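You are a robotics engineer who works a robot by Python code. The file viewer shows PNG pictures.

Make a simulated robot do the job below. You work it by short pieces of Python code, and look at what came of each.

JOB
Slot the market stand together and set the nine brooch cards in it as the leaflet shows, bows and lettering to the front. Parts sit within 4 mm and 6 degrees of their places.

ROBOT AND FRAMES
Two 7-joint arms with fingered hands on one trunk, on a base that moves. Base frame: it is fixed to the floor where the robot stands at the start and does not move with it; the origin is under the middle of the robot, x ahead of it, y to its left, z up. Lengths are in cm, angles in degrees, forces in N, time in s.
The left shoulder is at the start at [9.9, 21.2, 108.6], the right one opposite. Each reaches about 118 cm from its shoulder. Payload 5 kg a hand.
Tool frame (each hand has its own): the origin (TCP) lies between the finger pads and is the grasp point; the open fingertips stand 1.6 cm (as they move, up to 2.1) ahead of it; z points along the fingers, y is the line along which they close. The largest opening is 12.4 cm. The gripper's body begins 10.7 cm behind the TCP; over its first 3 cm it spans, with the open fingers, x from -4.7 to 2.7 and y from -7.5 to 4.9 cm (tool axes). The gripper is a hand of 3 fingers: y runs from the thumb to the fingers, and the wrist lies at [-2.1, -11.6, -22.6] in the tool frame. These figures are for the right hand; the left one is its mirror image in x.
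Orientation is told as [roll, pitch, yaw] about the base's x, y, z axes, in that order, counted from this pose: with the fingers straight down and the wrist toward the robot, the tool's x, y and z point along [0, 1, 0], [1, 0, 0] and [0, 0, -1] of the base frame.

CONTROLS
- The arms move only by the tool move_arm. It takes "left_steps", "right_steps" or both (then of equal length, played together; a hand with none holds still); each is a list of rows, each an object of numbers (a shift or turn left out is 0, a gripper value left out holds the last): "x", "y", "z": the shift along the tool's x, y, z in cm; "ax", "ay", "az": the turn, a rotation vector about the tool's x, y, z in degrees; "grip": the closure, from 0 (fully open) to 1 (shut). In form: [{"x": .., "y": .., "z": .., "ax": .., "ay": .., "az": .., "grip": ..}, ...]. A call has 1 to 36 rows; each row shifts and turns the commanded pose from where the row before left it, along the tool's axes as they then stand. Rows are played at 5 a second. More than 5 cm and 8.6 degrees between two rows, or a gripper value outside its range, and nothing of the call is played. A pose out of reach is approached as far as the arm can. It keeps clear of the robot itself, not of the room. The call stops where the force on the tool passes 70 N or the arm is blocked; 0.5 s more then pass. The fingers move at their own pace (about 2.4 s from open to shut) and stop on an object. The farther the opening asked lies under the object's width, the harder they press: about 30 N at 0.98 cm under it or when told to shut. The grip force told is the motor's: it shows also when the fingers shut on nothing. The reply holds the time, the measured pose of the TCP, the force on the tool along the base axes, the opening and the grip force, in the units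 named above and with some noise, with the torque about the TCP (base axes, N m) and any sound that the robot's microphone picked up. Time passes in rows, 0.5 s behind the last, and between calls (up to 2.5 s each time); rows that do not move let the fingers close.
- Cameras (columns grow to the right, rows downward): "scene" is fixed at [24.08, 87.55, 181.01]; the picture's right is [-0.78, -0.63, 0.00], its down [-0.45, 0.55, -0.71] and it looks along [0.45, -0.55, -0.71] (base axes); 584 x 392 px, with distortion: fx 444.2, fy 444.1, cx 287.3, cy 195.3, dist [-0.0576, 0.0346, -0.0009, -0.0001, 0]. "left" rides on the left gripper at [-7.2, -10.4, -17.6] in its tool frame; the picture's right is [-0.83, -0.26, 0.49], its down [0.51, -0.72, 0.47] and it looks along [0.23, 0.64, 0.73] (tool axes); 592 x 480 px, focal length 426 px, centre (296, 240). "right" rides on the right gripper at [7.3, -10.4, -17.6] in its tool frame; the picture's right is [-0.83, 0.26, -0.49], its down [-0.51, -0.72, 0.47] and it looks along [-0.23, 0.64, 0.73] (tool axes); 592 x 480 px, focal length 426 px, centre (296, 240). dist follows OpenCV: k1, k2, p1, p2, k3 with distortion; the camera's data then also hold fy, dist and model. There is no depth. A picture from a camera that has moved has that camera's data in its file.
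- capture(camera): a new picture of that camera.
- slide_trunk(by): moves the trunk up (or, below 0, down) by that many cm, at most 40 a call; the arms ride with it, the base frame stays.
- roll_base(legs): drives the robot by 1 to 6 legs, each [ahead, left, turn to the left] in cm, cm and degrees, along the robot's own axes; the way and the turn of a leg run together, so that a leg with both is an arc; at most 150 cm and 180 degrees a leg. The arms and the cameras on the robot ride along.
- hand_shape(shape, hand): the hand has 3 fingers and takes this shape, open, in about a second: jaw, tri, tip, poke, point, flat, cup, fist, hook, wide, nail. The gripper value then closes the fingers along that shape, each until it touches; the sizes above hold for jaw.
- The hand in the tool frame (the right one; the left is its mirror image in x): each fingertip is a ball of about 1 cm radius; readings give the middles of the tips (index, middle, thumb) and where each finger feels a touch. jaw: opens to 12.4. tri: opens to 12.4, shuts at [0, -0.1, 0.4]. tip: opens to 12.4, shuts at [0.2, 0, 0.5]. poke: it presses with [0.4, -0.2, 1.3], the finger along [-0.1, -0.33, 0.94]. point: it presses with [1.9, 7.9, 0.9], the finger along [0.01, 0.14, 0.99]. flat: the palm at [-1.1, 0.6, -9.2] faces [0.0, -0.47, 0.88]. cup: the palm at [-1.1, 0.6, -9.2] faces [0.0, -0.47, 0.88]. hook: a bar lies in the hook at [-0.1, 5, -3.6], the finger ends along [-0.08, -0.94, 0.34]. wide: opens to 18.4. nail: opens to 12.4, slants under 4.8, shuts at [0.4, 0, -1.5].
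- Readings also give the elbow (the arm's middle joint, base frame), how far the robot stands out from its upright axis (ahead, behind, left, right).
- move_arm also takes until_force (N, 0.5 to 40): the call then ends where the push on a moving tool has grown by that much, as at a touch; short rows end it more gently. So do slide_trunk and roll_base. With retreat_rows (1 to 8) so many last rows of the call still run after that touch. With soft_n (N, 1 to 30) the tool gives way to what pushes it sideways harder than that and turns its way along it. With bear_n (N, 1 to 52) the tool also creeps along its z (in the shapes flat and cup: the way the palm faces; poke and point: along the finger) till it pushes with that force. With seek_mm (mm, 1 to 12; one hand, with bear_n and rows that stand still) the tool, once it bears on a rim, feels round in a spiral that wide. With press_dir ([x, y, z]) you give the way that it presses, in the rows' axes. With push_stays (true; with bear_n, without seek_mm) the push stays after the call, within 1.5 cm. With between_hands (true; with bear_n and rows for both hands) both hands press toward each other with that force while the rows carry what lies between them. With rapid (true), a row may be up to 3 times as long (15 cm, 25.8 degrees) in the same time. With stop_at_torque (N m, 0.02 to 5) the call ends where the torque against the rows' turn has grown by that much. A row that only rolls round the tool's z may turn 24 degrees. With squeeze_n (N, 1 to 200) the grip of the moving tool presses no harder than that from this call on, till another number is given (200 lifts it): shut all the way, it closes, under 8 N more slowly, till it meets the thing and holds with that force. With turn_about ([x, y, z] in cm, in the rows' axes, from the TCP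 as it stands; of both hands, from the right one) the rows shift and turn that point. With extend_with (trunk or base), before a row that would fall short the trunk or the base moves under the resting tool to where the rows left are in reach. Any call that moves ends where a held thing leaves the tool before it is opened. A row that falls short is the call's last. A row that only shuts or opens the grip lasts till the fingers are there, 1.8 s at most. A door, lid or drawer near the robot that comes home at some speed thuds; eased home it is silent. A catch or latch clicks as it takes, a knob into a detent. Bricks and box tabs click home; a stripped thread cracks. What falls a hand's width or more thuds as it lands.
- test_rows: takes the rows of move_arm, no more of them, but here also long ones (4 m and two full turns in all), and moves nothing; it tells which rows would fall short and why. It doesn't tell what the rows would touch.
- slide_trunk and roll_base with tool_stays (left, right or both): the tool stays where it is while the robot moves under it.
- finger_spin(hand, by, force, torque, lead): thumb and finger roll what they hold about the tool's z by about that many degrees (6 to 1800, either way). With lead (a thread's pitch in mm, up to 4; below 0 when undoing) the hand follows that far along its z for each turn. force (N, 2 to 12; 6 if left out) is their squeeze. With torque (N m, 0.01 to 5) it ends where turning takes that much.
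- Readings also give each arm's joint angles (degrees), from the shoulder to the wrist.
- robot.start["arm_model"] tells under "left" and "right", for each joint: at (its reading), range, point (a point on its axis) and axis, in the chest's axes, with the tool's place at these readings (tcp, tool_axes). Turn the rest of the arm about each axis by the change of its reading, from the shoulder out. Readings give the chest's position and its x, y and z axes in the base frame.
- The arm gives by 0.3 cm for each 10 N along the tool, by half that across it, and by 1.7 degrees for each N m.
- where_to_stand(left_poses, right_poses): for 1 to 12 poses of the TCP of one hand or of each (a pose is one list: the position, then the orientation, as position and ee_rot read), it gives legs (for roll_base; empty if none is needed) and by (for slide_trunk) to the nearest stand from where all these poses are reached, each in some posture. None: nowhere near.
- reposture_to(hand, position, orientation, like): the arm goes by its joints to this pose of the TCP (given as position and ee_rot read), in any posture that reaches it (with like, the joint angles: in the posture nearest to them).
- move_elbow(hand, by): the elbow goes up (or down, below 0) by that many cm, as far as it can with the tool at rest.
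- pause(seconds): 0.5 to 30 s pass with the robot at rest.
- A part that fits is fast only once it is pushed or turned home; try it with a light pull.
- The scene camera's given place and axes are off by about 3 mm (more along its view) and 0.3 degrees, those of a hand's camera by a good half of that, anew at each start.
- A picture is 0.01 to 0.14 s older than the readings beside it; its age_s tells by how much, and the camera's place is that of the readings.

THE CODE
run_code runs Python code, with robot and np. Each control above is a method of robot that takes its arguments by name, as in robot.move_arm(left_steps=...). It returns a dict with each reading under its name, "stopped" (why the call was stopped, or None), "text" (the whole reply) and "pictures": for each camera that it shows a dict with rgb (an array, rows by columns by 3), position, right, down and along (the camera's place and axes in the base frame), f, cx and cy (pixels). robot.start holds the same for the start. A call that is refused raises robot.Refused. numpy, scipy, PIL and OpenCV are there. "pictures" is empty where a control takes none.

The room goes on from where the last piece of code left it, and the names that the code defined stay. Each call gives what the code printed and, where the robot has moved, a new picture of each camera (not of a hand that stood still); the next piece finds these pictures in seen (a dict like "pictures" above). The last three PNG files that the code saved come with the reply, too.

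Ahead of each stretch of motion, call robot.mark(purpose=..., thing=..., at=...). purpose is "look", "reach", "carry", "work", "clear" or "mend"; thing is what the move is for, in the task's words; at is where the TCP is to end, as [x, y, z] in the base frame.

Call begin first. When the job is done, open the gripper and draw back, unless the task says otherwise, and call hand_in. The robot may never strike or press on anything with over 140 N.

Request:
begin()

```text
The code runs in /workdir/runs/start0.
time_s: 0.0
left_position: [74.68, 19.21, 109.11]
left_ee_rot: [0.0, 0.1, 0.0]
left_wrist_force: [0.5, 0.0, -0.4]
left_moment: [0.0, -0.02, 0.0]
left_finger_gap: 12.38
left_grasp_force: 0.0
left_shape: jaw
left_fingertips: [[-0.88, 7.11, 0.36], [1.51, 7.09, 0.52], [0.02, -7.22, 0.2]]
left_joint angles: [108.6, 36.8, -34.5, 111.3, 53.8, -115.2, 45.0]
left_elbow: [48.55, 48.16, 99.66]
right_position: [58.01, -46.48, 106.88]
right_ee_rot: [0.0, 0.0, 0.0]
right_wrist_force: [-0.1, 0.9, 0.4]
right_moment: [-0.01, 0.02, 0.03]
right_finger_gap: 12.38
right_grasp_force: 0.1
right_shape: jaw
right_fingertips: [[0.92, 7.12, 0.46], [-1.61, 7.22, 0.53], [0.01, -7.25, 0.21]]
right_joint angles: [59.9, 115.1, -10.5, 123.2, 99.2, -56.7, 31.1]
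right_elbow: [4.91, -64.75, 128.05]
trunk travel left (down, up): [-27.5, 28.8]
robot x, y, heading: [-0.1, 0.03, 0.1]
stands out: [84.2, 29.7, 57.7, 74.1]
chest position: [8.27, 0.09, 109.78]
chest axes: [[0.8074, 0.0, -0.59], [0.0, 1.0, 0.0], [0.59, 0.0, 0.8074]]
at 0 s; pictures: scene, right, left
```

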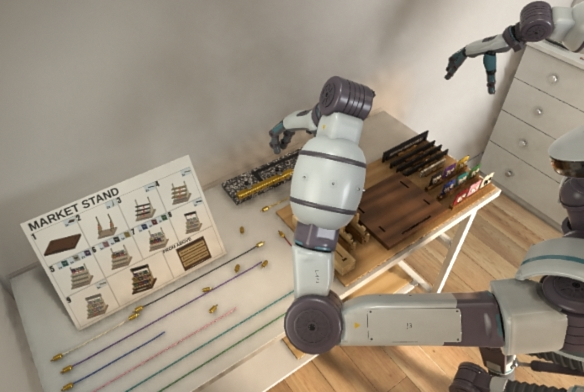

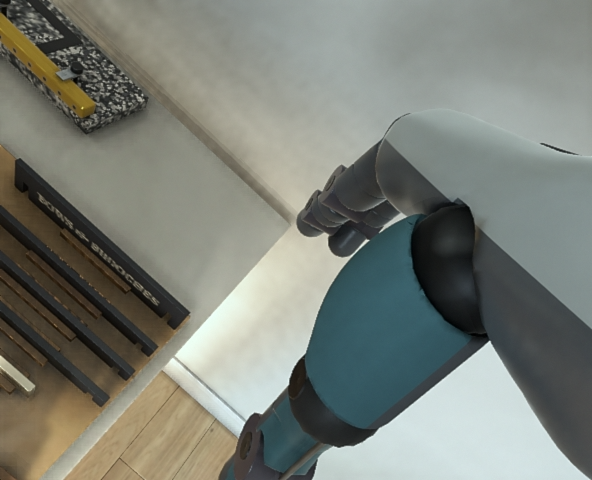

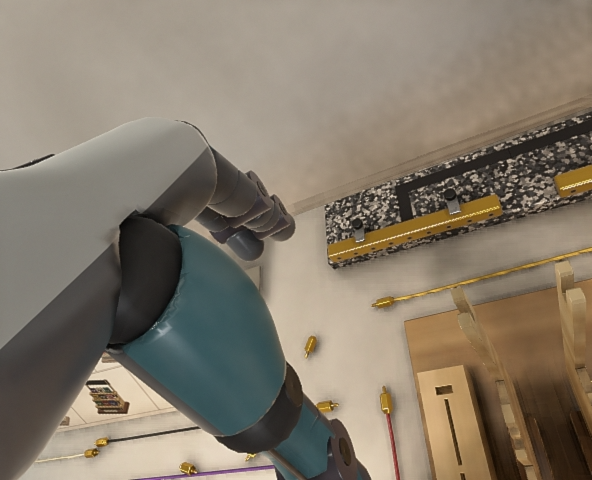

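```python
from PIL import Image
import cv2, os, json
print(os.getcwd())
print(robot.start.keys())
for k,v in robot.start.items():
    if k not in('pictures','text'): print(k, v)
for c,p in robot.start['pictures'].items():
    print(c,{k:v for k,v in p.items() if k!='rgb'})
def crop(rgb,x0,y0,x1,y1,s,name):
    im=Image.fromarray(rgb).crop((x0,y0,x1,y1)).resize((int((x1-x0)*s),int((y1-y0)*s)),Image.LANCZOS)
    im.save(name)
sc=robot.start['pictures']['scene']['rgb']
crop(sc,10,145,240,335,5,'a.png')
crop(sc,270,110,510,300,5,'b.png')
```

```text
/workdir/runs/start0
dict_keys(['stopped', 'text', 'time_s', 'left_position', 'left_ee_rot', 'left_wrist_force', 'left_moment', 'left_finger_gap', 'left_grasp_force', 'left_shape', 'left_fingertips', 'left_joint angles', 'left_elbow', 'right_position', 'right_ee_rot', 'right_wrist_force', 'right_moment', 'right_finger_gap', 'right_grasp_force', 'right_shape', 'right_fingertips', 'right_joint angles', 'right_elbow', 'trunk travel left (down, up)', 'robot x, y, heading', 'stands out', 'chest position', 'chest axes', 'pictures', 'arm_model'])
stopped None
time_s 0.0
left_position [74.68, 19.21, 109.11]
left_ee_rot [0.0, 0.1, 0.0]
left_wrist_force [0.5, 0.0, -0.4]
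left_moment [0.0, -0.02, 0.0]
left_finger_gap 12.38
left_grasp_force 0.0
left_shape jaw
left_fingertips [[-0.88, 7.11, 0.36], [1.51, 7.09, 0.52], [0.02, -7.22, 0.2]]
left_joint angles [108.6, 36.8, -34.5, 111.3, 53.8, -115.2, 45.0]
left_elbow [48.55, 48.16, 99.66]
right_position [58.01, -46.48, 106.88]
right_ee_rot [0.0, 0.0, 0.0]
right_wrist_force [-0.1, 0.9, 0.4]
right_moment [-0.01, 0.02, 0.03]
right_finger_gap 12.38
right_grasp_force 0.1
right_shape jaw
right_fingertips [[0.92, 7.12, 0.46], [-1.61, 7.22, 0.53], [0.01, -7.25, 0.21]]
right_joint angles [59.9, 115.1, -10.5, 123.2, 99.2, -56.7, 31.1]
right_elbow [4.91, -64.75, 128.05]
trunk travel left (down, up) [-27.5, 28.8]
robot x, y, heading [-0.1, 0.03, 0.1]
stands out [84.2, 29.7, 57.7, 74.1]
chest position [8.27, 0.09, 109.78]
chest axes [[0.8074, 0.0, -0.59], [0.0, 1.0, 0.0], [0.59, 0.0, 0.8074]]
arm_model {'left': {'at': [108.65, 36.77, -34.51, 111.29, 53.82, -115.17, 45.02], 'range': [[-66.0, 170.0], [-23.0, 147.0], [-147.0, 147.0], [2.0, 144.0], [-164.0, 164.0], [-115.0, 115.0], [-172.0, 172.0]], 'point': [[2.0, 12.79, 0.0], [2.0, 21.17, 0.0], [12.89, 29.76, 3.68], [38.52, 48.18, 15.45], [38.0, 40.54, 27.86], [31.34, 21.32, 49.94], [36.6, 21.32, 48.35]], 'axis': [[0.0, -1.0, 0.0], [-0.3198, 0.0, 0.9475], [-0.759, -0.5986, -0.2562], [0.6486, -0.6601, -0.3791], [0.2217, 0.6402, -0.7355], [-0.2049, -0.7068, -0.6771], [-0.9571, 0.0, 0.2897]], 'slides': [False, False, False, False, False, False, False], 'tcp': [53.99, 19.19, 38.57], 'tool_axes': [[0.0, 1.0, 0.0], [0.8074, 0.0, 0.5901], [0.5901, 0.0, -0.8074]]}, 'right': {'at': [59.92, 115.13, -10.51, 123.24, 99.22, -56.69, 31.14], 'range': [[-66.0, 170.0], [-23.0, 147.0], [-147.0, 147.0], [2.0, 144.0], [-164.0, 164.0], [-115.0, 115.0], [-172.0, 172.0]], 'point': [[2.0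, -12.8, 0.0], [2.0, -21.17, 0.0], [-3.27, -34.17, 3.05], [-13.3, -64.76, 12.94], [-2.79, -61.54, 22.52], [19.22, -48.58, 38.31], [24.49, -48.58, 36.71]], 'axis': [[0.0, -1.0, 0.0], [-0.5012, 0.0, -0.8653], [-0.3675, -0.9054, 0.2128], [-0.6789, 0.4175, 0.604], [0.7331, 0.4315, 0.5257], [0.1494, -0.8562, 0.4945], [0.9571, -0.0004, -0.2897]], 'slides': [False, False, False, False, False, False, False], 'tcp': [41.88, -46.45, 26.93], 'tool_axes': [[0.0005, 1.0, 0.0005], [0.8074, -0.0007, 0.59], [0.59, 0.0001, -0.8074]]}}
scene {'position': array([ 24.08,  87.55, 181.01]), 'right': array([-0.7754, -0.6315,  0.    ]), 'down': array([-0.447 ,  0.5488, -0.7065]), 'along': array([ 0.4462, -0.5478, -0.7077]), 'f': 444.2, 'cx': 287.3, 'cy': 195.3, 'fy': 444.1, 'dist': array([-0.0576,  0.0346, -0.0009, -0.0001,  0.    ]), 'model': 'radial', 'age_s': 0.087}
right {'position': array([ 47.51, -39.21, 124.49]), 'right': array([ 0.2616, -0.829 ,  0.4943]), 'down': array([-0.7212, -0.5083, -0.4707]), 'along': array([ 0.6414, -0.2332, -0.7309]), 'f': 426.2, 'cx': 296.0, 'cy': 240.0, 'age_s': 0.066}
left {'position': array([ 64.21,  12.11, 126.84]), 'right': array([-0.2616, -0.8298, -0.4928]), 'down': array([-0.7208,  0.5076, -0.472 ]), 'along': array([ 0.6419,  0.2318, -0.7309]), 'f': 426.2, 'cx': 296.0, 'cy': 240.0, 'age_s': 0.064}
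at 0 s; pictures: a.png, b.png
```

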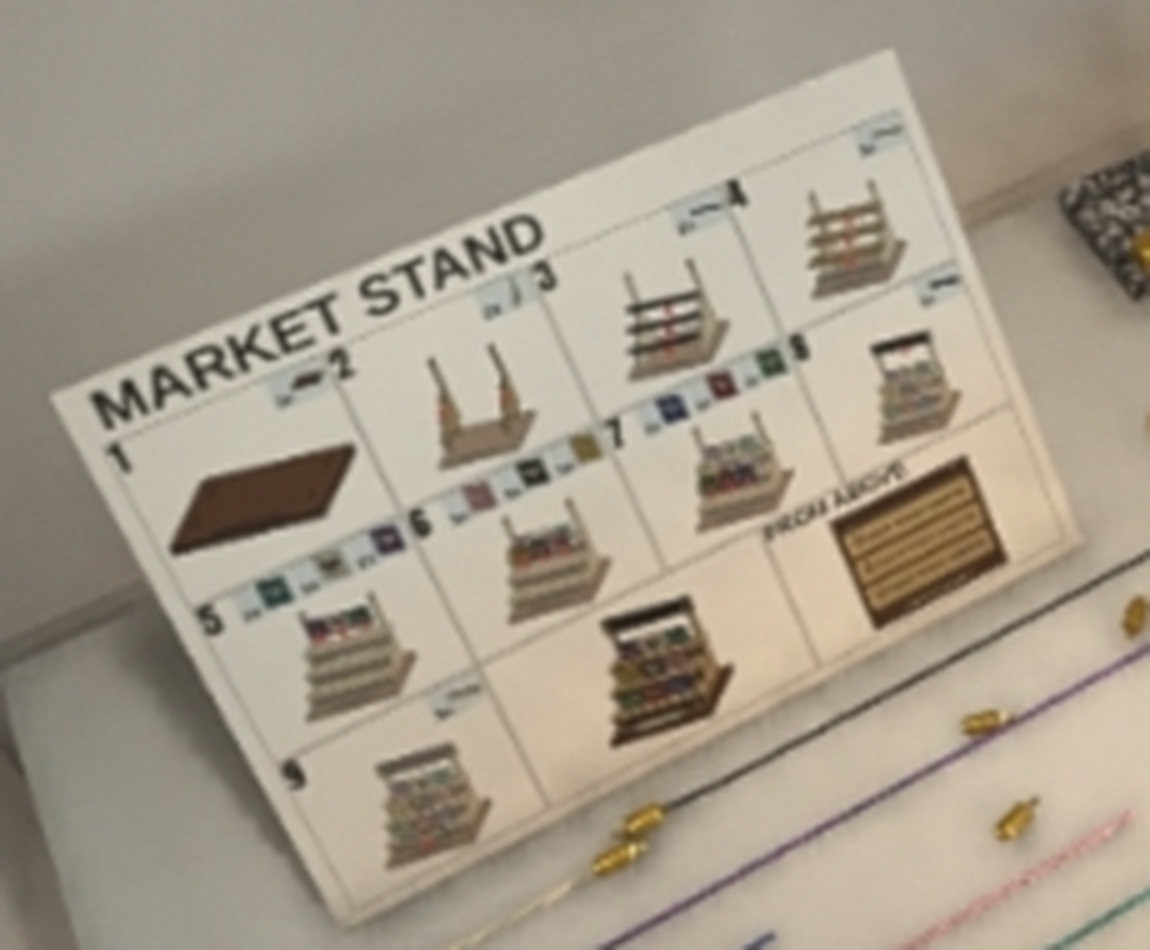

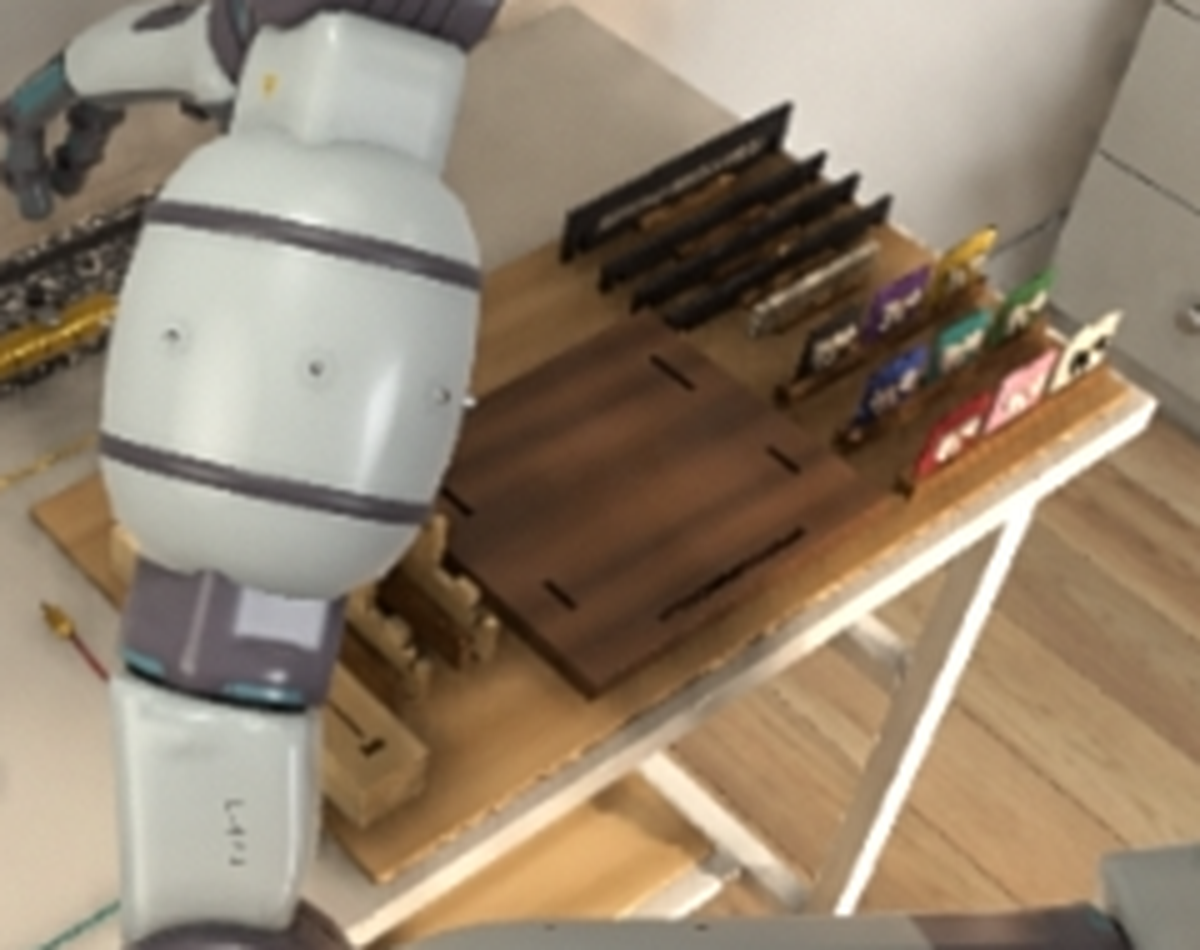

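```python
from scipy.spatial.transform import Rotation as Rot
from scipy.optimize import least_squares
np.set_printoptions(precision=2,suppress=True,linewidth=150)
def cap(cam,n=1):
    ims=[];ps=[]
    for i in range(n):
        r=robot.capture(camera=cam); p=r['pictures'][cam]; ims.append(p['rgb'].astype(float)); ps.append(p)
    q=dict(p); q['rgb']=np.clip(np.mean(ims,0)+.5,0,255).astype(np.uint8); q['rgbf']=np.mean(ims,0)
    for k in ('position','right','down','along'): q[k]=np.mean([p[k] for p in ps],0)
    return q
def ray(p,u,v):
    if 'dist' in p and p['dist'] is not None:
        K=np.array([[p['f'],0,p['cx']],[0,p.get('fy',p['f']),p['cy']],[0,0,1.]])
        x,y=cv2.undistortPoints(np.array([[[u,v]]],float),K,np.array(p['dist']))[0,0]
    else: x,y=(u-p['cx'])/p['f'],(v-p['cy'])/p['f']
    d=np.array(p['along'])+x*np.array(p['right'])+y*np.array(p['down'])
    return np.array(p['position']),d/np.linalg.norm(d)
def onz(p,u,v,z):
    o,d=ray(p,u,v); return o+d*(z-o[2])/d[2]
def onplane(p,u,v,ax,val):
    o,d=ray(p,u,v); return o+d*(val-o[ax])/d[ax]
def proj(p,X):
    X=np.atleast_2d(np.array(X,float))-p['position']
    x=X@p['right']/(X@p['along']); y=X@p['down']/(X@p['along'])
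    if 'dist' in p and p['dist'] is not None:
        k1,k2,p1,p2,k3=p['dist']; r2=x*x+y*y; s=1+k1*r2+k2*r2*r2+k3*r2**3
        x,y=x*s+2*p1*x*y+p2*(r2+2*x*x), y*s+p1*(r2+2*y*y)+2*p2*x*y
    return np.stack([p['cx']+p['f']*x,p['cy']+p.get('fy',p['f'])*y],1)
def tri(*obs):
    A=np.zeros((3,3));b=np.zeros(3);R=[]
    for p,u,v in obs:
        o,d=ray(p,u,v);M=np.eye(3)-np.outer(d,d);A+=M;b+=M@o;R.append((M,o))
    X=np.linalg.solve(A,b); return X,[round(float(np.linalg.norm(M@(X-o))),2) for M,o in R]
from PIL import ImageDraw
def zoom(p,x0,y0,x1,y1,s,name,grid=10,gamma=1.0,pts=None,lines=None):
    rgb=p['rgb'] if isinstance(p,dict) else p
    if gamma!=1: rgb=(255*(rgb/255.)**gamma).astype(np.uint8)
    im=Image.fromarray(rgb).crop((x0,y0,x1,y1)).resize((int((x1-x0)*s),int((y1-y0)*s)),Image.BICUBIC)
    d=ImageDraw.Draw(im)
    f=lambda u,v:((u-x0+.5)*s,(v-y0+.5)*s)
    if grid:
        for u in range((x0//grid+1)*grid,x1,grid):
            a=f(u,0)[0]; d.line([(a,0),(a,8)],fill=(255,0,0)); d.text((a-8,10),str(u),fill=(255,0,0))
        for v in range((y0//grid+1)*grid,y1,grid):
            a=f(0,v)[1]; d.line([(0,a),(8,a)],fill=(255,0,0)); d.text((10,a-5),str(v),fill=(255,0,0))
    if pts is not None:
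        for u,v in pts:
            a,b=f(u,v); d.ellipse([a-2,b-2,a+2,b+2],outline=(0,255,0))
    if lines is not None:
        for L in lines: d.line([f(*q) for q in L],fill=(0,255,255))
    im.save(name)
S0=cap('scene',12); L0=cap('left',6); R0=cap('right',6)
zoom(S0,350,115,510,260,7,'a.png',gamma=0.7)
zoom(R0,0,130,220,480,3.5,'b.png',grid=20,gamma=0.7)
zoom(L0,380,240,592,480,5,'c.png',grid=20,gamma=0.8)
print(robot.capture(camera='scene')['text'])
```

```text
taken
at 0 s; pictures: a.png, b.png, c.png
```

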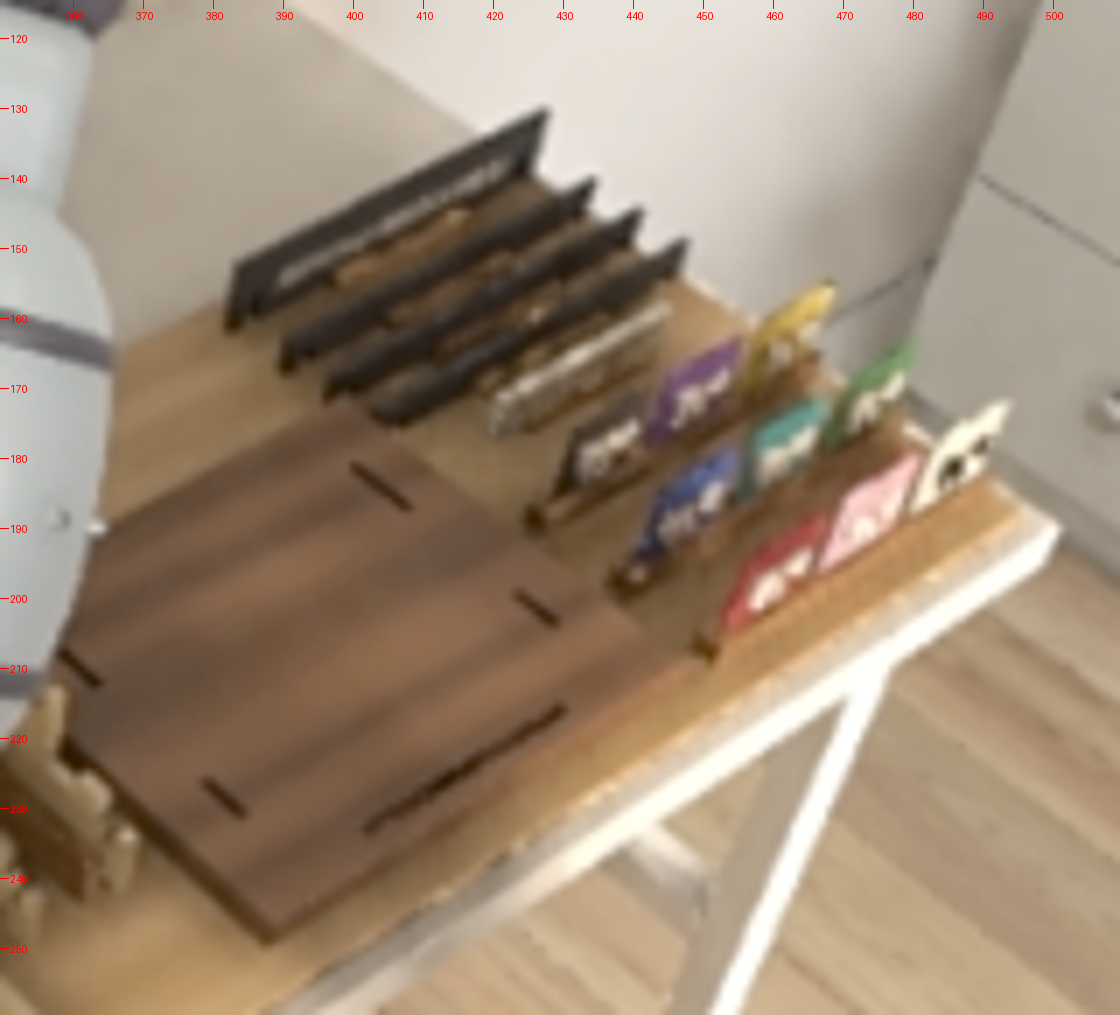

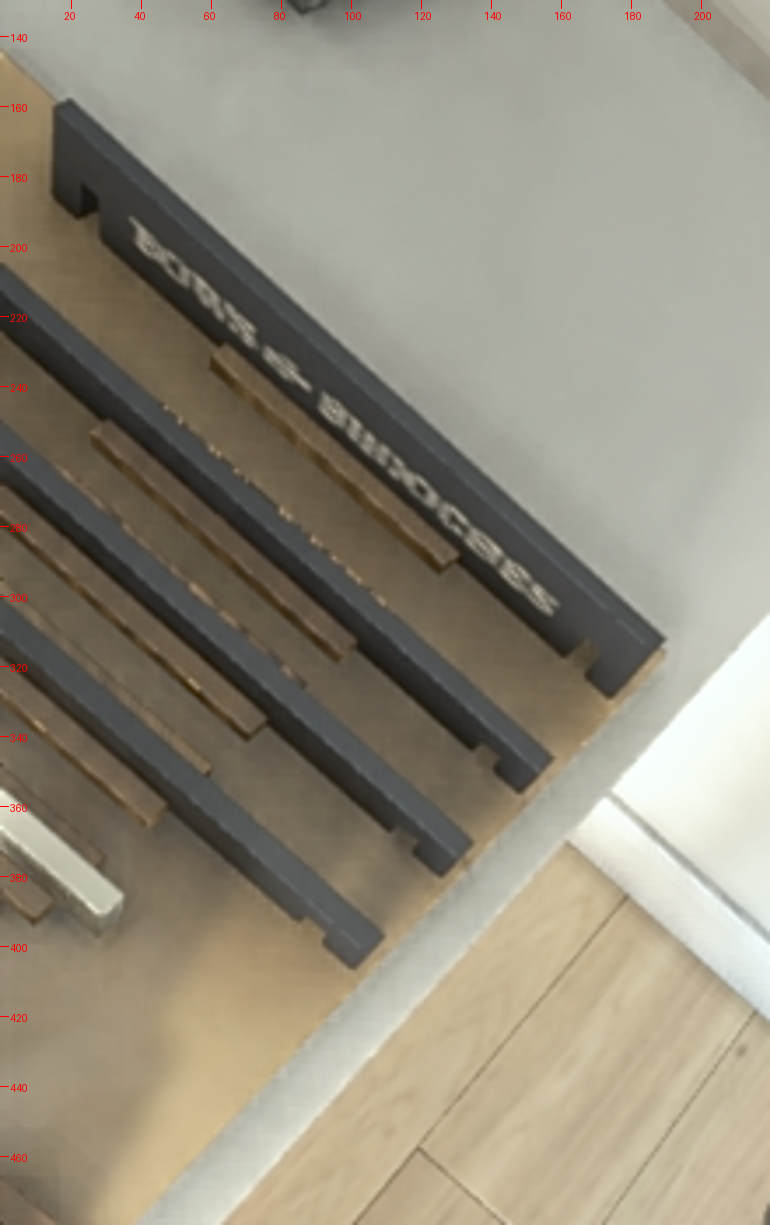

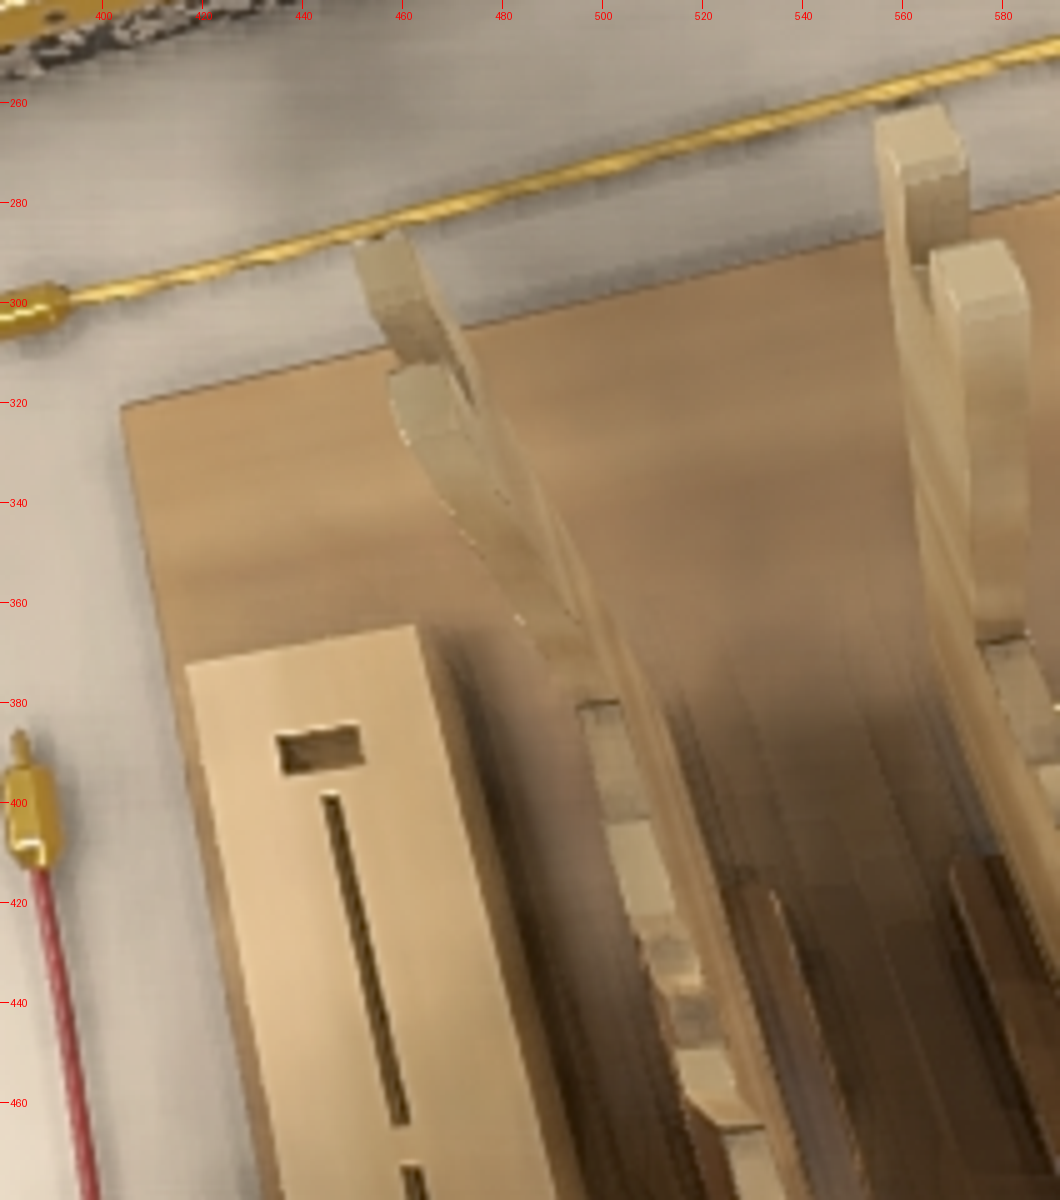

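```python
print('header TL',tri((S0,383,152),(R0,17,159)))
print('header TR',tri((S0,427.3,130),(R0,188,312)))
print('rail1 TR',tri((S0,434.3,140),(R0,155,347)))
print('rail2 TR',tri((S0,441,144.5),(R0,132.5,371.5)))
print('rail3 TR',tri((S0,447.5,149),(R0,107.5,398)))
print('plaque TR',tri((S0,445,158.5),(R0,33,388)))
print('table corner',tri((S0,384,110),(R0,291,224)))
print('mat corner',tri((S0,276,212.5),(L0,403.5,321)))
zoom(S0,260,170,420,310,7,'a.png',gamma=0.7)
zoom(S0,0,140,250,340,4.5,'b.png',grid=20)
zoom(L0,40,330,200,440,6,'c.png',grid=20)
```

```text
header TL (array([ 72.19, -22.77,  85.47]), [0.1, 0.1])
header TR (array([ 66.31, -43.74,  85.53]), [0.07, 0.07])
rail1 TR (array([ 62.57, -42.71,  83.49]), [0.07, 0.07])
rail2 TR (array([ 59.66, -41.99,  83.4 ]), [0.13, 0.13])
rail3 TR (array([ 56.83, -41.24,  83.29]), [0.15, 0.15])
plaque TR (array([ 55.24, -35.73,  83.4 ]), [0.13, 0.13])
table corner (array([ 87.94, -51.63,  80.64]), [0.11, 0.11])
mat corner (array([85.46, 17.88, 80.72]), [0.16, 0.16])
at 0 s; pictures: a.png, b.png, c.png
```

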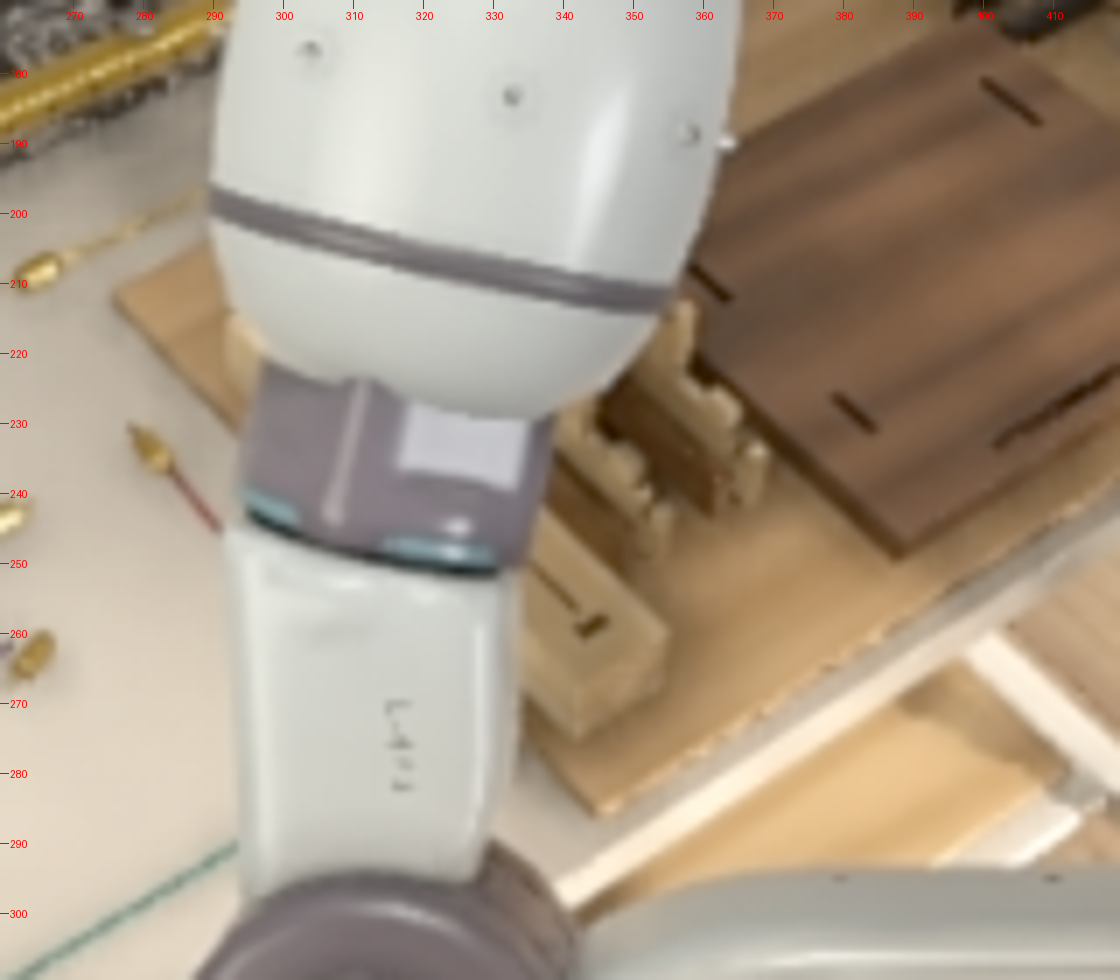

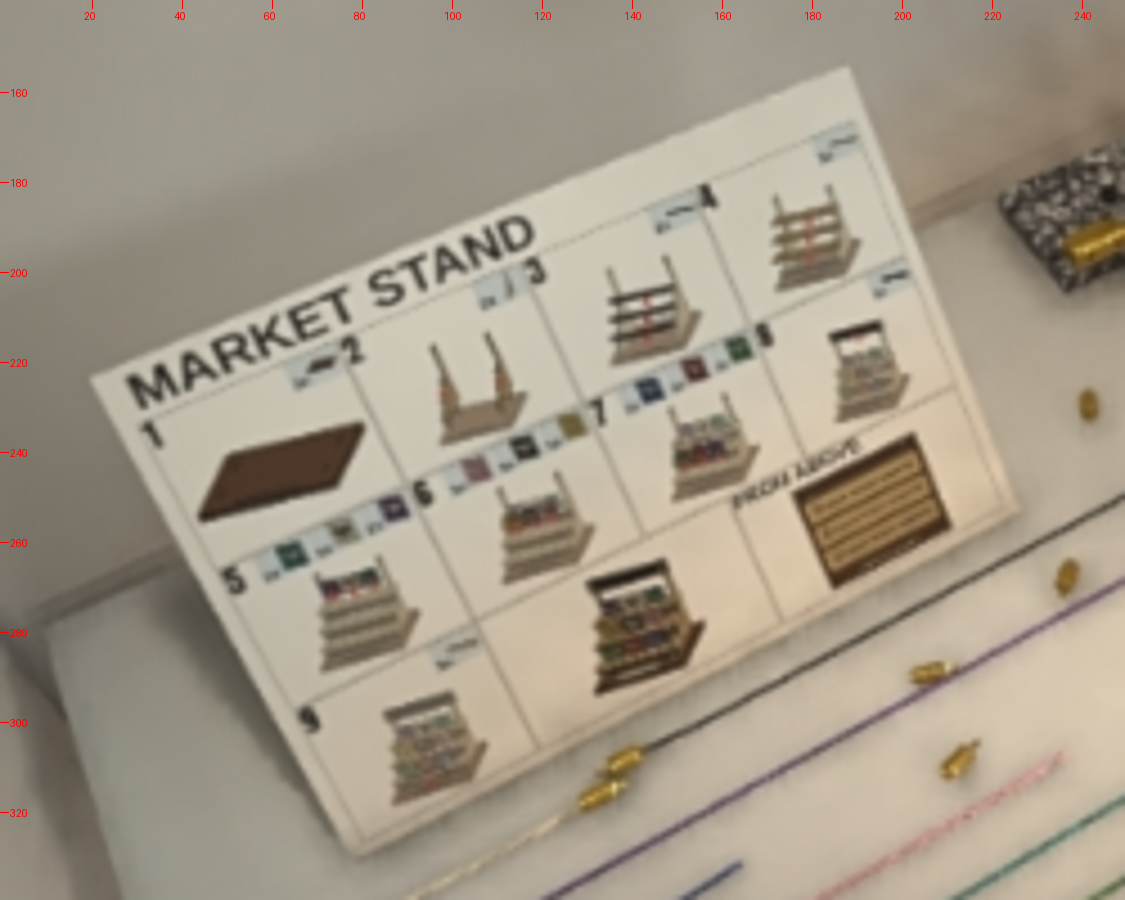

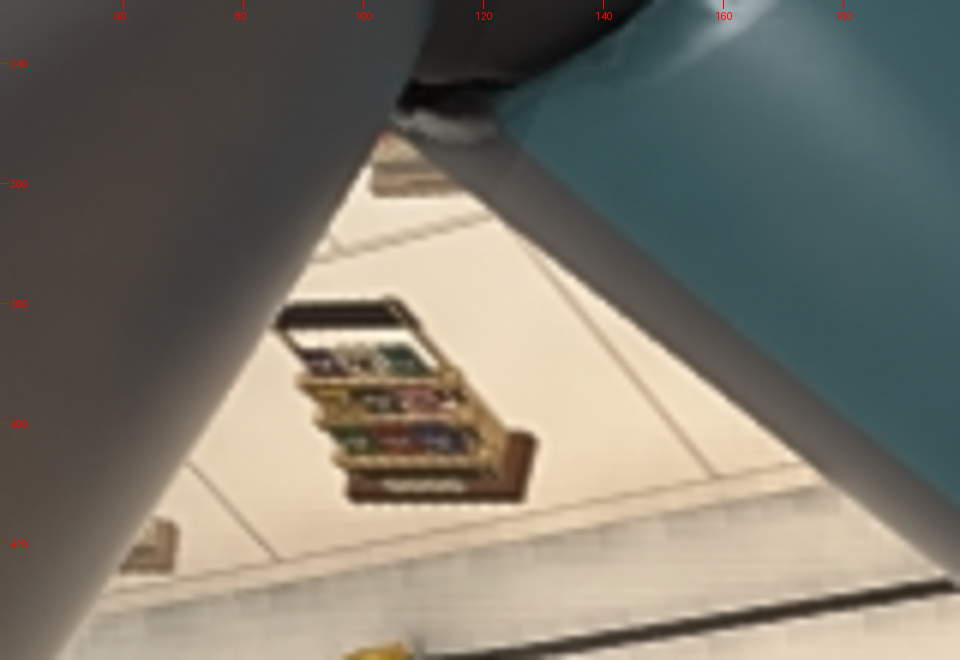

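```python
th=np.radians(-15.6)
U=np.array([np.cos(th),np.sin(th),0]);V=np.array([-np.sin(th),np.cos(th),0]);Z=np.array([0,0,1.])
T=np.stack([U,V,Z],1)
def tt(X): return np.array(X)@T
def bb(X): return np.array(X)@T.T
for n,(u,v),z in [('base FL',(387.5,247.5),82),('base FR',(447,209),82),('base BR',(399,172),82),
  ('slot LB a',(358,207.5),82),('slot LB b',(363.5,212),82),('slot LF a',(378.5,226),82),('slot LF b',(384,231),82),
  ('slot RB a',(399.5,181),82),('slot RB b',(407.8,187),82),('slot RF a',(423,199.2),82),('slot RF b',(429,203.6),82),
  ('plq slot L',(401.5,233),82),('plq slot R',(430,215.7),82),
  ('mat FL',(345,286),80.8),('mat BL',(276,212.5),80.8),('table FR',(500.5,189.5),80.5),('table BL',(10,277),80.5),
  ('leaf BL',(79,330),80.5),('leaf BR',(226.5,254),80.5),
  ('shelf FR',(355,260),83),('shelf FL',(342,270),83),('shelf BL',(292,215),83),
  ('card rack1 L',(426,189),81),('card rack2 L',(438,198),81),('card rack3 L',(450.5,208),81)]:
    X=onz(S0,u,v,z); print(n,X,tt(X))
for X in ([72.19,-22.77,85.47],[66.31,-43.74,85.53],[62.57,-42.71,83.5],[59.66,-41.99,83.4],[56.83,-41.24,83.3],[55.24,-35.73,83.4]): print(tt(X))
# leaflet plane
print(tri((S0,148,277),(L0,108,402)))
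```

```text
base FL [51.34  9.2  82.  ] [46.98 22.67 82.  ]
base FR [ 44.63 -15.48  82.  ] [47.15 -2.91 82.  ]
base BR [ 64.54 -21.13  82.  ] [67.85 -3.   82.  ]
slot LB a [66.33  1.31 82.  ] [63.53 19.1  82.  ]
slot LB b [64.    1.85 82.  ] [61.15 18.99 82.  ]
slot LF a [57.52  3.84 82.  ] [54.36 19.17 82.  ]
slot LF b [55.25  4.5  82.  ] [52.01 19.19 82.  ]
slot RB a [ 62.25 -17.34  82.  ] [64.62  0.04 82.  ]
slot RB b [ 58.77 -16.53  82.  ] [61.05 -0.12 82.  ]
slot RF a [ 52.38 -14.63  82.  ] [54.39 -0.   82.  ]
slot RF b [ 50.03 -14.07  82.  ] [51.97 -0.1  82.  ]
plq slot L [50.88  1.94 82.  ] [48.48 15.55 82.  ]
plq slot R [47.47 -9.6  82.  ] [48.3   3.52 82.  ]
mat FL [53.87 26.71 80.8 ] [44.7  40.21 80.8 ]
mat BL [85.24 17.96 80.8 ] [77.27 40.22 80.8 ]
table FR [ 34.93 -36.43  80.5 ] [ 43.44 -25.7   80.5 ]
table BL [126.39  82.42  80.5 ] [ 99.57 113.37  80.5 ]
leaf BL [97.67 79.1  80.5 ] [ 72.8  102.45  80.5 ]
leaf BR [85.96 38.83 80.5 ] [72.35 60.51 80.5 ]
shelf FR [55.79 19.37 83.  ] [48.52 33.66 83.  ]
shelf FL [56.68 24.35 83.  ] [48.04 38.7  83.  ]
shelf BL [79.54 17.25 83.  ] [71.97 38.   83.  ]
card rack1 L [ 54.05 -20.51  81.  ] [57.58 -5.22 81.  ]
card rack2 L [ 49.17 -19.19  81.  ] [52.52 -5.26 81.  ]
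card rack3 L [ 44.17 -17.62  81.  ] [47.28 -5.09 81.  ]
[75.65 -2.52 85.47]
[ 75.63 -24.3   85.53]
[ 71.75 -24.31  83.5 ]
[ 68.75 -24.4   83.4 ]
[ 65.83 -24.44  83.3 ]
[ 62.81 -19.56  83.4 ]
(array([93.26, 59.47, 85.41]), [0.12, 0.12])
at 0 s; pictures: none, as the robot has not moved
```

```python
from scipy.spatial.transform import Slerp
RREF=np.array([[0,1,0],[1,0,0],[0,0,-1.]])
def e2R(e): return Rot.from_euler('xyz',e,degrees=True).as_matrix()@RREF
def R2e(R): return Rot.from_matrix(R@RREF.T).as_euler('xyz',degrees=True)
def RT(roll=0,pitch=0,yaw=0):  # orientation given about table axes
    return T@e2R([roll,pitch,yaw])
ST={'r':robot.start}
CMD={h:[np.array(robot.start[h+'_position']),e2R(robot.start[h+'_ee_rot'])] for h in('left','right')}
def pose(h,r=None):
    r=r or ST['r']; return np.array(r[h+'_position']),e2R(r[h+'_ee_rot'])
CAMT={}
for h,p in (('left',L0),('right',R0)):
    P,R=pose(h); CAMT[h]={k:R.T@(p[k]-(P if k=='position' else 0)) for k in('position','right','down','along')}
def camat(h,P,R):
    c={k:R@CAMT[h][k]+(P if k=='position' else 0) for k in CAMT[h]}; c.update(f=426.2,cx=296.,cy=240.); return c
def path(P0,R0_,wps,vmax=4.0,wmax=7.0,blend=3.0,n=None):
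    """wps: list of (P,R); smooth path with rounded corners, eased at both ends"""
    Ps=[np.array(P0,float)]+[np.array(w[0],float) for w in wps]; Rs=[R0_]+[w[1] for w in wps]
    seg=[max(np.linalg.norm(Ps[i+1]-Ps[i])/vmax,np.degrees(Rot.from_matrix(Rs[i].T@Rs[i+1]).magnitude())/wmax,1e-3) for i in range(len(wps))]
    s=np.r_[0,np.cumsum(seg)]; L=s[-1]
    sl=Slerp(s,Rot.from_matrix(np.array(Rs)))
    def lin(t): return np.array([np.interp(t,s,[p[k] for p in Ps]) for k in range(3)])
    def pos(t):
        for i in range(1,len(s)-1):
            a=min(seg[i-1]/2,blend/max(np.linalg.norm(Ps[i]-Ps[i-1]),1e-6)*seg[i-1]); b=min(seg[i]/2,blend/max(np.linalg.norm(Ps[i+1]-Ps[i]),1e-6)*seg[i])
            if s[i]-a<t<s[i]+b:
                w=(t-s[i]+a)/(a+b); return (1-w)**2*lin(s[i]-a)+2*w*(1-w)*Ps[i]+w*w*lin(s[i]+b)
        return lin(t)
    N=n or int(np.ceil(L))+(2 if L>1.5 else (1 if L>0.3 else 0))
    w=np.array([min(1,(i+1)/3,(N-i)/3) for i in range(N)]); t=np.cumsum(w)/w.sum()*L; t[-1]=L
    return [(pos(x),sl([min(x,L)]).as_matrix()[0]) for x in t]
def torows(P,R,poses,grip=None):
    rows=[]
    for i,(P1,R1) in enumerate(poses):
        d=R.T@(P1-P); a=np.degrees(Rot.from_matrix(R.T@R1).as_rotvec())
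        row=dict(zip(('x','y','z','ax','ay','az'),[float(round(x,4)) for x in (*d,*a)]))
        if grip is not None: row['grip']=float(grip[i] if hasattr(grip,'__len__') else grip)
        rows.append(row); P,R=P1,R1
    return rows
def show(r,hs=('left','right')):
    ST['r']=r
    print('t',r['time_s'],'stopped',r['stopped'])
    for h in hs:
        if h+'_position' not in r: continue
        P,R=pose(h,r)
        print(' ',h,'T',tt(P),'eT',R2e(T.T@R),'F',tt(r[h+'_wrist_force']),'M',tt(r[h+'_moment']),'gap',r[h+'_finger_gap'],'gf',r[h+'_grasp_force'],'q',r[h+'_joint angles'])
    known=('time_s','left_','right_','trunk travel','robot x','stands out','chest')
    for l in r['text'].split('\n'):
        if not l.startswith(known) or 'touch' in l: print('  >',l)
def test(h,wps,**k):
    rows=torows(*CMD[h],path(*CMD[h],wps,**k)); print(len(rows),robot.test_rows(**{h+'_steps':rows})['text'])
for u,v,vv in((20,224,102.5),(188,154,60.5)):
    o,d=ray(S0,u,v); t=(vv-o@V)/(d@V); print(tt(o+t*d))
leaf=[bb(x) for x in([72.6,102.5,80.5],[72.6,60.5,80.5],[84,60.5,108],[84,102.5,108])]
for P,e in(([60,78,104],(0,-20,10)),([58,80,104],(0,-25,10)),([58,82,106],(-10,-25,10)),([58,82,106],(-20,-20,5))):
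    c=camat('left',bb(P),RT(*e)); print(P,e,tt(c['position']),proj(c,leaf).round().tolist())
    test('left',[(bb(P),RT(*e))])
```

```text
[ 87.17 102.5  106.99]
[ 87.4   60.5  106.94]
[60, 78, 104] (0, -20, 10) [ 45.55  68.24 117.05] [[243.0, 432.0], [636.0, 311.0], [483.0, -23.0], [111.0, 217.0]]
13 every row is in reach
left fingertips at the last pose, as now bent (base frame): [[85.4, 57.4, 106.1], [85.7, 59.9, 106.0], [72.1, 59.6, 101.3]]
[58, 80, 104] (0, -25, 10) [ 42.49  70.06 115.61] [[266.0, 434.0], [670.0, 308.0], [508.0, -18.0], [147.0, 215.0]]
13 every row is in reach
left fingertips at the last pose, as now bent (base frame): [[83.8, 59.9, 106.6], [84.1, 62.4, 106.5], [70.9, 62.1, 100.7]]
[58, 82, 106] (-10, -25, 10) [ 41.53  75.12 118.49] [[238.0, 452.0], [636.0, 356.0], [527.0, 47.0], [141.0, 215.0]]
14 every row is in reach
left fingertips at the last pose, as now bent (base frame): [[84.3, 61.8, 108.8], [84.7, 64.2, 108.3], [71.5, 64.0, 102.7]]
[58, 82, 106] (-20, -20, 5) [ 41.73  79.96 120.33] [[166.0, 455.0], [537.0, 356.0], [476.0, 79.0], [75.0, 197.0]]
14 every row is in reach
left fingertips at the last pose, as now bent (base frame): [[84.3, 61.2, 108.3], [85.0, 63.4, 107.4], [71.3, 64.5, 103.3]]
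at 0 s; pictures: scene
```

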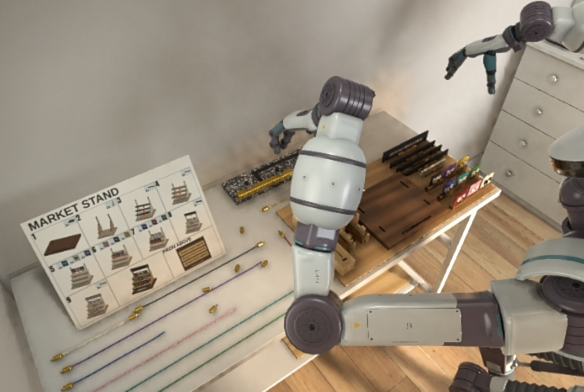

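```python
from matplotlib.path import Path as MPath
handL=MPath([(-50,160),(150,108),(200,115),(235,160),(275,185),(305,225),(275,300),(310,375),(365,440),(380,520),(-50,520)])
def free(px,m=8):
    return (px[:,0]>m)&(px[:,0]<592-m)&(px[:,1]>m)&(px[:,1]<480-m)&~handL.contains_points(px)
def LP(a,b): return bb(np.array([72.6,102.5,80.5])+a*np.array([0,-42,0])+b*np.array([14.7,0,26.5]))
keys=np.array([LP(a,b) for a,b in[(.06,.3),(.06,.58),(.3,.85),(.97,.85),(.97,.05),(.3,.05),(.06,.05),(.5,.05),(.06,.45)]])
rng=np.random.default_rng(0);best=[]
for i in range(60000):
    P=np.array([rng.uniform(48,66),rng.uniform(65,105),rng.uniform(98,120)]); e=np.array([rng.uniform(-10,45),rng.uniform(-45,0),rng.uniform(-25,40)])
    c=camat('left',bb(P),RT(*e)); px=proj(c,keys)
    if free(px).all():
        A=cv2.contourArea(px[[6,1,2,3,4]].astype(np.float32)); best.append((A,P,e))
best.sort(key=lambda x:-x[0])
for A,P,e in best[:12]: print(round(A),P,e)
```

```text
Traceback (most recent call last):
  File "code6", line 2, in <module>
    from matplotlib.path import Path as MPath
ModuleNotFoundError: No module named 'matplotlib'
at 0 s; pictures: none, as the robot has not moved
```

```python
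maskL=np.zeros((480,592),np.uint8); cv2.fillPoly(maskL,[np.array([(-50,160),(150,108),(200,115),(235,160),(275,185),(305,225),(275,300),(310,375),(365,440),(380,520),(-50,520)])],1)
def free(px,m=8):
    ok=(px[:,0]>m)&(px[:,0]<592-m)&(px[:,1]>m)&(px[:,1]<480-m)
    q=np.clip(px,0,[591,479]).astype(int); return ok&(maskL[q[:,1],q[:,0]]==0)
def LP(a,b): return bb(np.array([72.6,102.5,80.5])+a*np.array([0,-42,0])+b*np.array([14.7,0,26.5]))
keys=np.array([LP(a,b) for a,b in[(.06,.3),(.06,.58),(.3,.85),(.97,.85),(.97,.05),(.3,.05),(.06,.05),(.5,.05),(.06,.45)]])
rng=np.random.default_rng(0);best=[]
for i in range(60000):
    P=np.array([rng.uniform(48,66),rng.uniform(65,105),rng.uniform(98,120)]); e=np.array([rng.uniform(-10,45),rng.uniform(-45,0),rng.uniform(-25,40)])
    c=camat('left',bb(P),RT(*e)); px=proj(c,keys)
    if free(px).all():
        A=cv2.contourArea(px[[6,1,2,3,4]].astype(np.float32)); best.append((A,P,e))
best.sort(key=lambda x:-x[0])
for A,P,e in best[:12]: print(round(A),P,e)
```

```text
60960 [ 53.32  75.56 113.02] [ 40.83  -8.28 -18.86]
60884 [ 53.74  77.43 116.06] [ 44.75  -1.87 -22.15]
58715 [ 52.8   75.67 113.54] [ 37.44 -12.22 -23.29]
56766 [ 58.77  70.25 116.46] [ 39.1   -0.78 -15.24]
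54756 [ 62.8  100.93 114.62] [ -8.73  -3.96 -19.14]
54186 [ 53.49  66.9  109.88] [ 40.86 -15.89  -9.06]
52681 [ 53.23  71.14 115.11] [ 42.84  -3.92 -22.52]
51414 [ 57.06 101.82 114.74] [  0.13 -10.07 -23.27]
51191 [ 50.57  73.84 117.32] [ 36.85 -11.96 -20.32]
50636 [ 53.19  71.83 119.96] [ 43.11  -2.97 -22.17]
50615 [ 55.24  94.63 119.18] [  2.59  -5.11 -13.46]
50116 [ 52.11 102.86 110.25] [  2.52 -21.6  -24.2 ]
at 0 s; pictures: none, as the robot has not moved
```

```python
def run(rowsL=None,rowsR=None,**k):
    a={}
    if rowsL: a['left_steps']=rowsL
    if rowsR: a['right_steps']=rowsR
    return robot.move_arm(**a,**k)
def sync(h):
    CMD[h]=list(pose(h))
def go(h,wps,grip=None,vmax=4.0,wmax=7.0,blend=3.0,n=None,hold=0,quiet=False,**k):
    ps=path(*CMD[h],wps,vmax=vmax,wmax=wmax,blend=blend,n=n); ps+= [ps[-1]]*hold
    rows=torows(*CMD[h],ps,grip)
    for i in range(0,len(rows),36):
        r=robot.move_arm(**{h+'_steps':rows[i:i+36]},**k); ST['r']=r
        if r['stopped']: break
    if not quiet: show(r,(h,))
    if r['stopped']: sync(h)
    else:
        CMD[h]=[ps[-1][0].copy(),ps[-1][1].copy()]
        P,R=pose(h); print('   err T',tt(P-CMD[h][0]),tt(np.degrees(Rot.from_matrix(R@CMD[h][1].T).as_rotvec())))
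    return r
def mark(purpose,thing,Pt): robot.mark(purpose=purpose,thing=thing,at=[float(round(x,1)) for x in bb(Pt)])
w=[(bb([53.5,75.5,113]),RT(40,-8,-18))]
test('left',w)
mark('look','leaflet',[53.5,75.5,113])
r=go('left',w)
print(r['text'])
L1=cap('left',8); S1=cap('scene',12)
zoom(L1,150,0,592,480,2.4,'a.png',grid=0)
zoom(S1,260,150,420,310,7,'b.png',gamma=0.8)
```

```text
12 every row is in reach
left fingertips at the last pose, as now bent (base frame): [[77.5, 54.0, 113.1], [78.4, 55.8, 114.6], [65.9, 62.3, 111.8]]
t 2.8 stopped None
  left T [ 53.24  75.88 113.12] eT [ 40.1  -7.9 -17.8] F [ 0.44 -0.09  1.3 ] M [-0.01  0.02 -0.01] gap 12.35 gf 0.0 q [103.4, 86.1, -38.5, 109.3, 72.2, -64.8, -20.6]
  > left joints allow a turn about the tool's z of: [130.0, -110.0]
   err T [-0.26  0.38  0.12] [0.12 0.06 0.21]
time_s: 2.8
left_position: [71.68, 58.77, 113.12]
left_ee_rot: [40.1, -7.9, -33.4]
left_wrist_force: [0.4, -0.2, 1.3]
left_moment: [0.0, 0.02, -0.01]
left_finger_gap: 12.35
left_grasp_force: 0.0
left_shape: jaw
left_fingertips: [[-0.88, 7.11, 0.36], [1.59, 7.19, 0.5], [0.02, -7.22, 0.2]]
left_joint angles: [103.4, 86.1, -38.5, 109.3, 72.2, -64.8, -20.6]
left_elbow: [15.93, 68.87, 109.12]
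right_position: [58.02, -46.47, 106.88]
right_ee_rot: [0.0, 0.0, 0.0]
right_wrist_force: [-0.1, -0.6, -0.5]
right_moment: [0.01, 0.0, -0.01]
right_finger_gap: 12.38
right_grasp_force: 0.0
right_shape: jaw
right_fingertips: [[0.92, 7.12, 0.46], [-1.61, 7.22, 0.53], [0.01, -7.25, 0.21]]
right_joint angles: [59.9, 115.1, -10.5, 123.3, 99.2, -56.7, 31.1]
right_elbow: [4.91, -64.75, 128.05]
left joints allow a turn about the tool's z of: [130.0, -110.0]
trunk travel left (down, up): [-27.5, 28.8]
robot x, y, heading: [-0.1, 0.03, 0.1]
stands out: [80.0, 29.7, 76.5, 74.1]
chest position: [8.27, 0.1, 109.79]
chest axes: [[0.8075, -0.0001, -0.5899], [0.0, 1.0, -0.0001], [0.5899, 0.0001, 0.8075]]
at 3 s; pictures: scene, left, a.png, b.png
```

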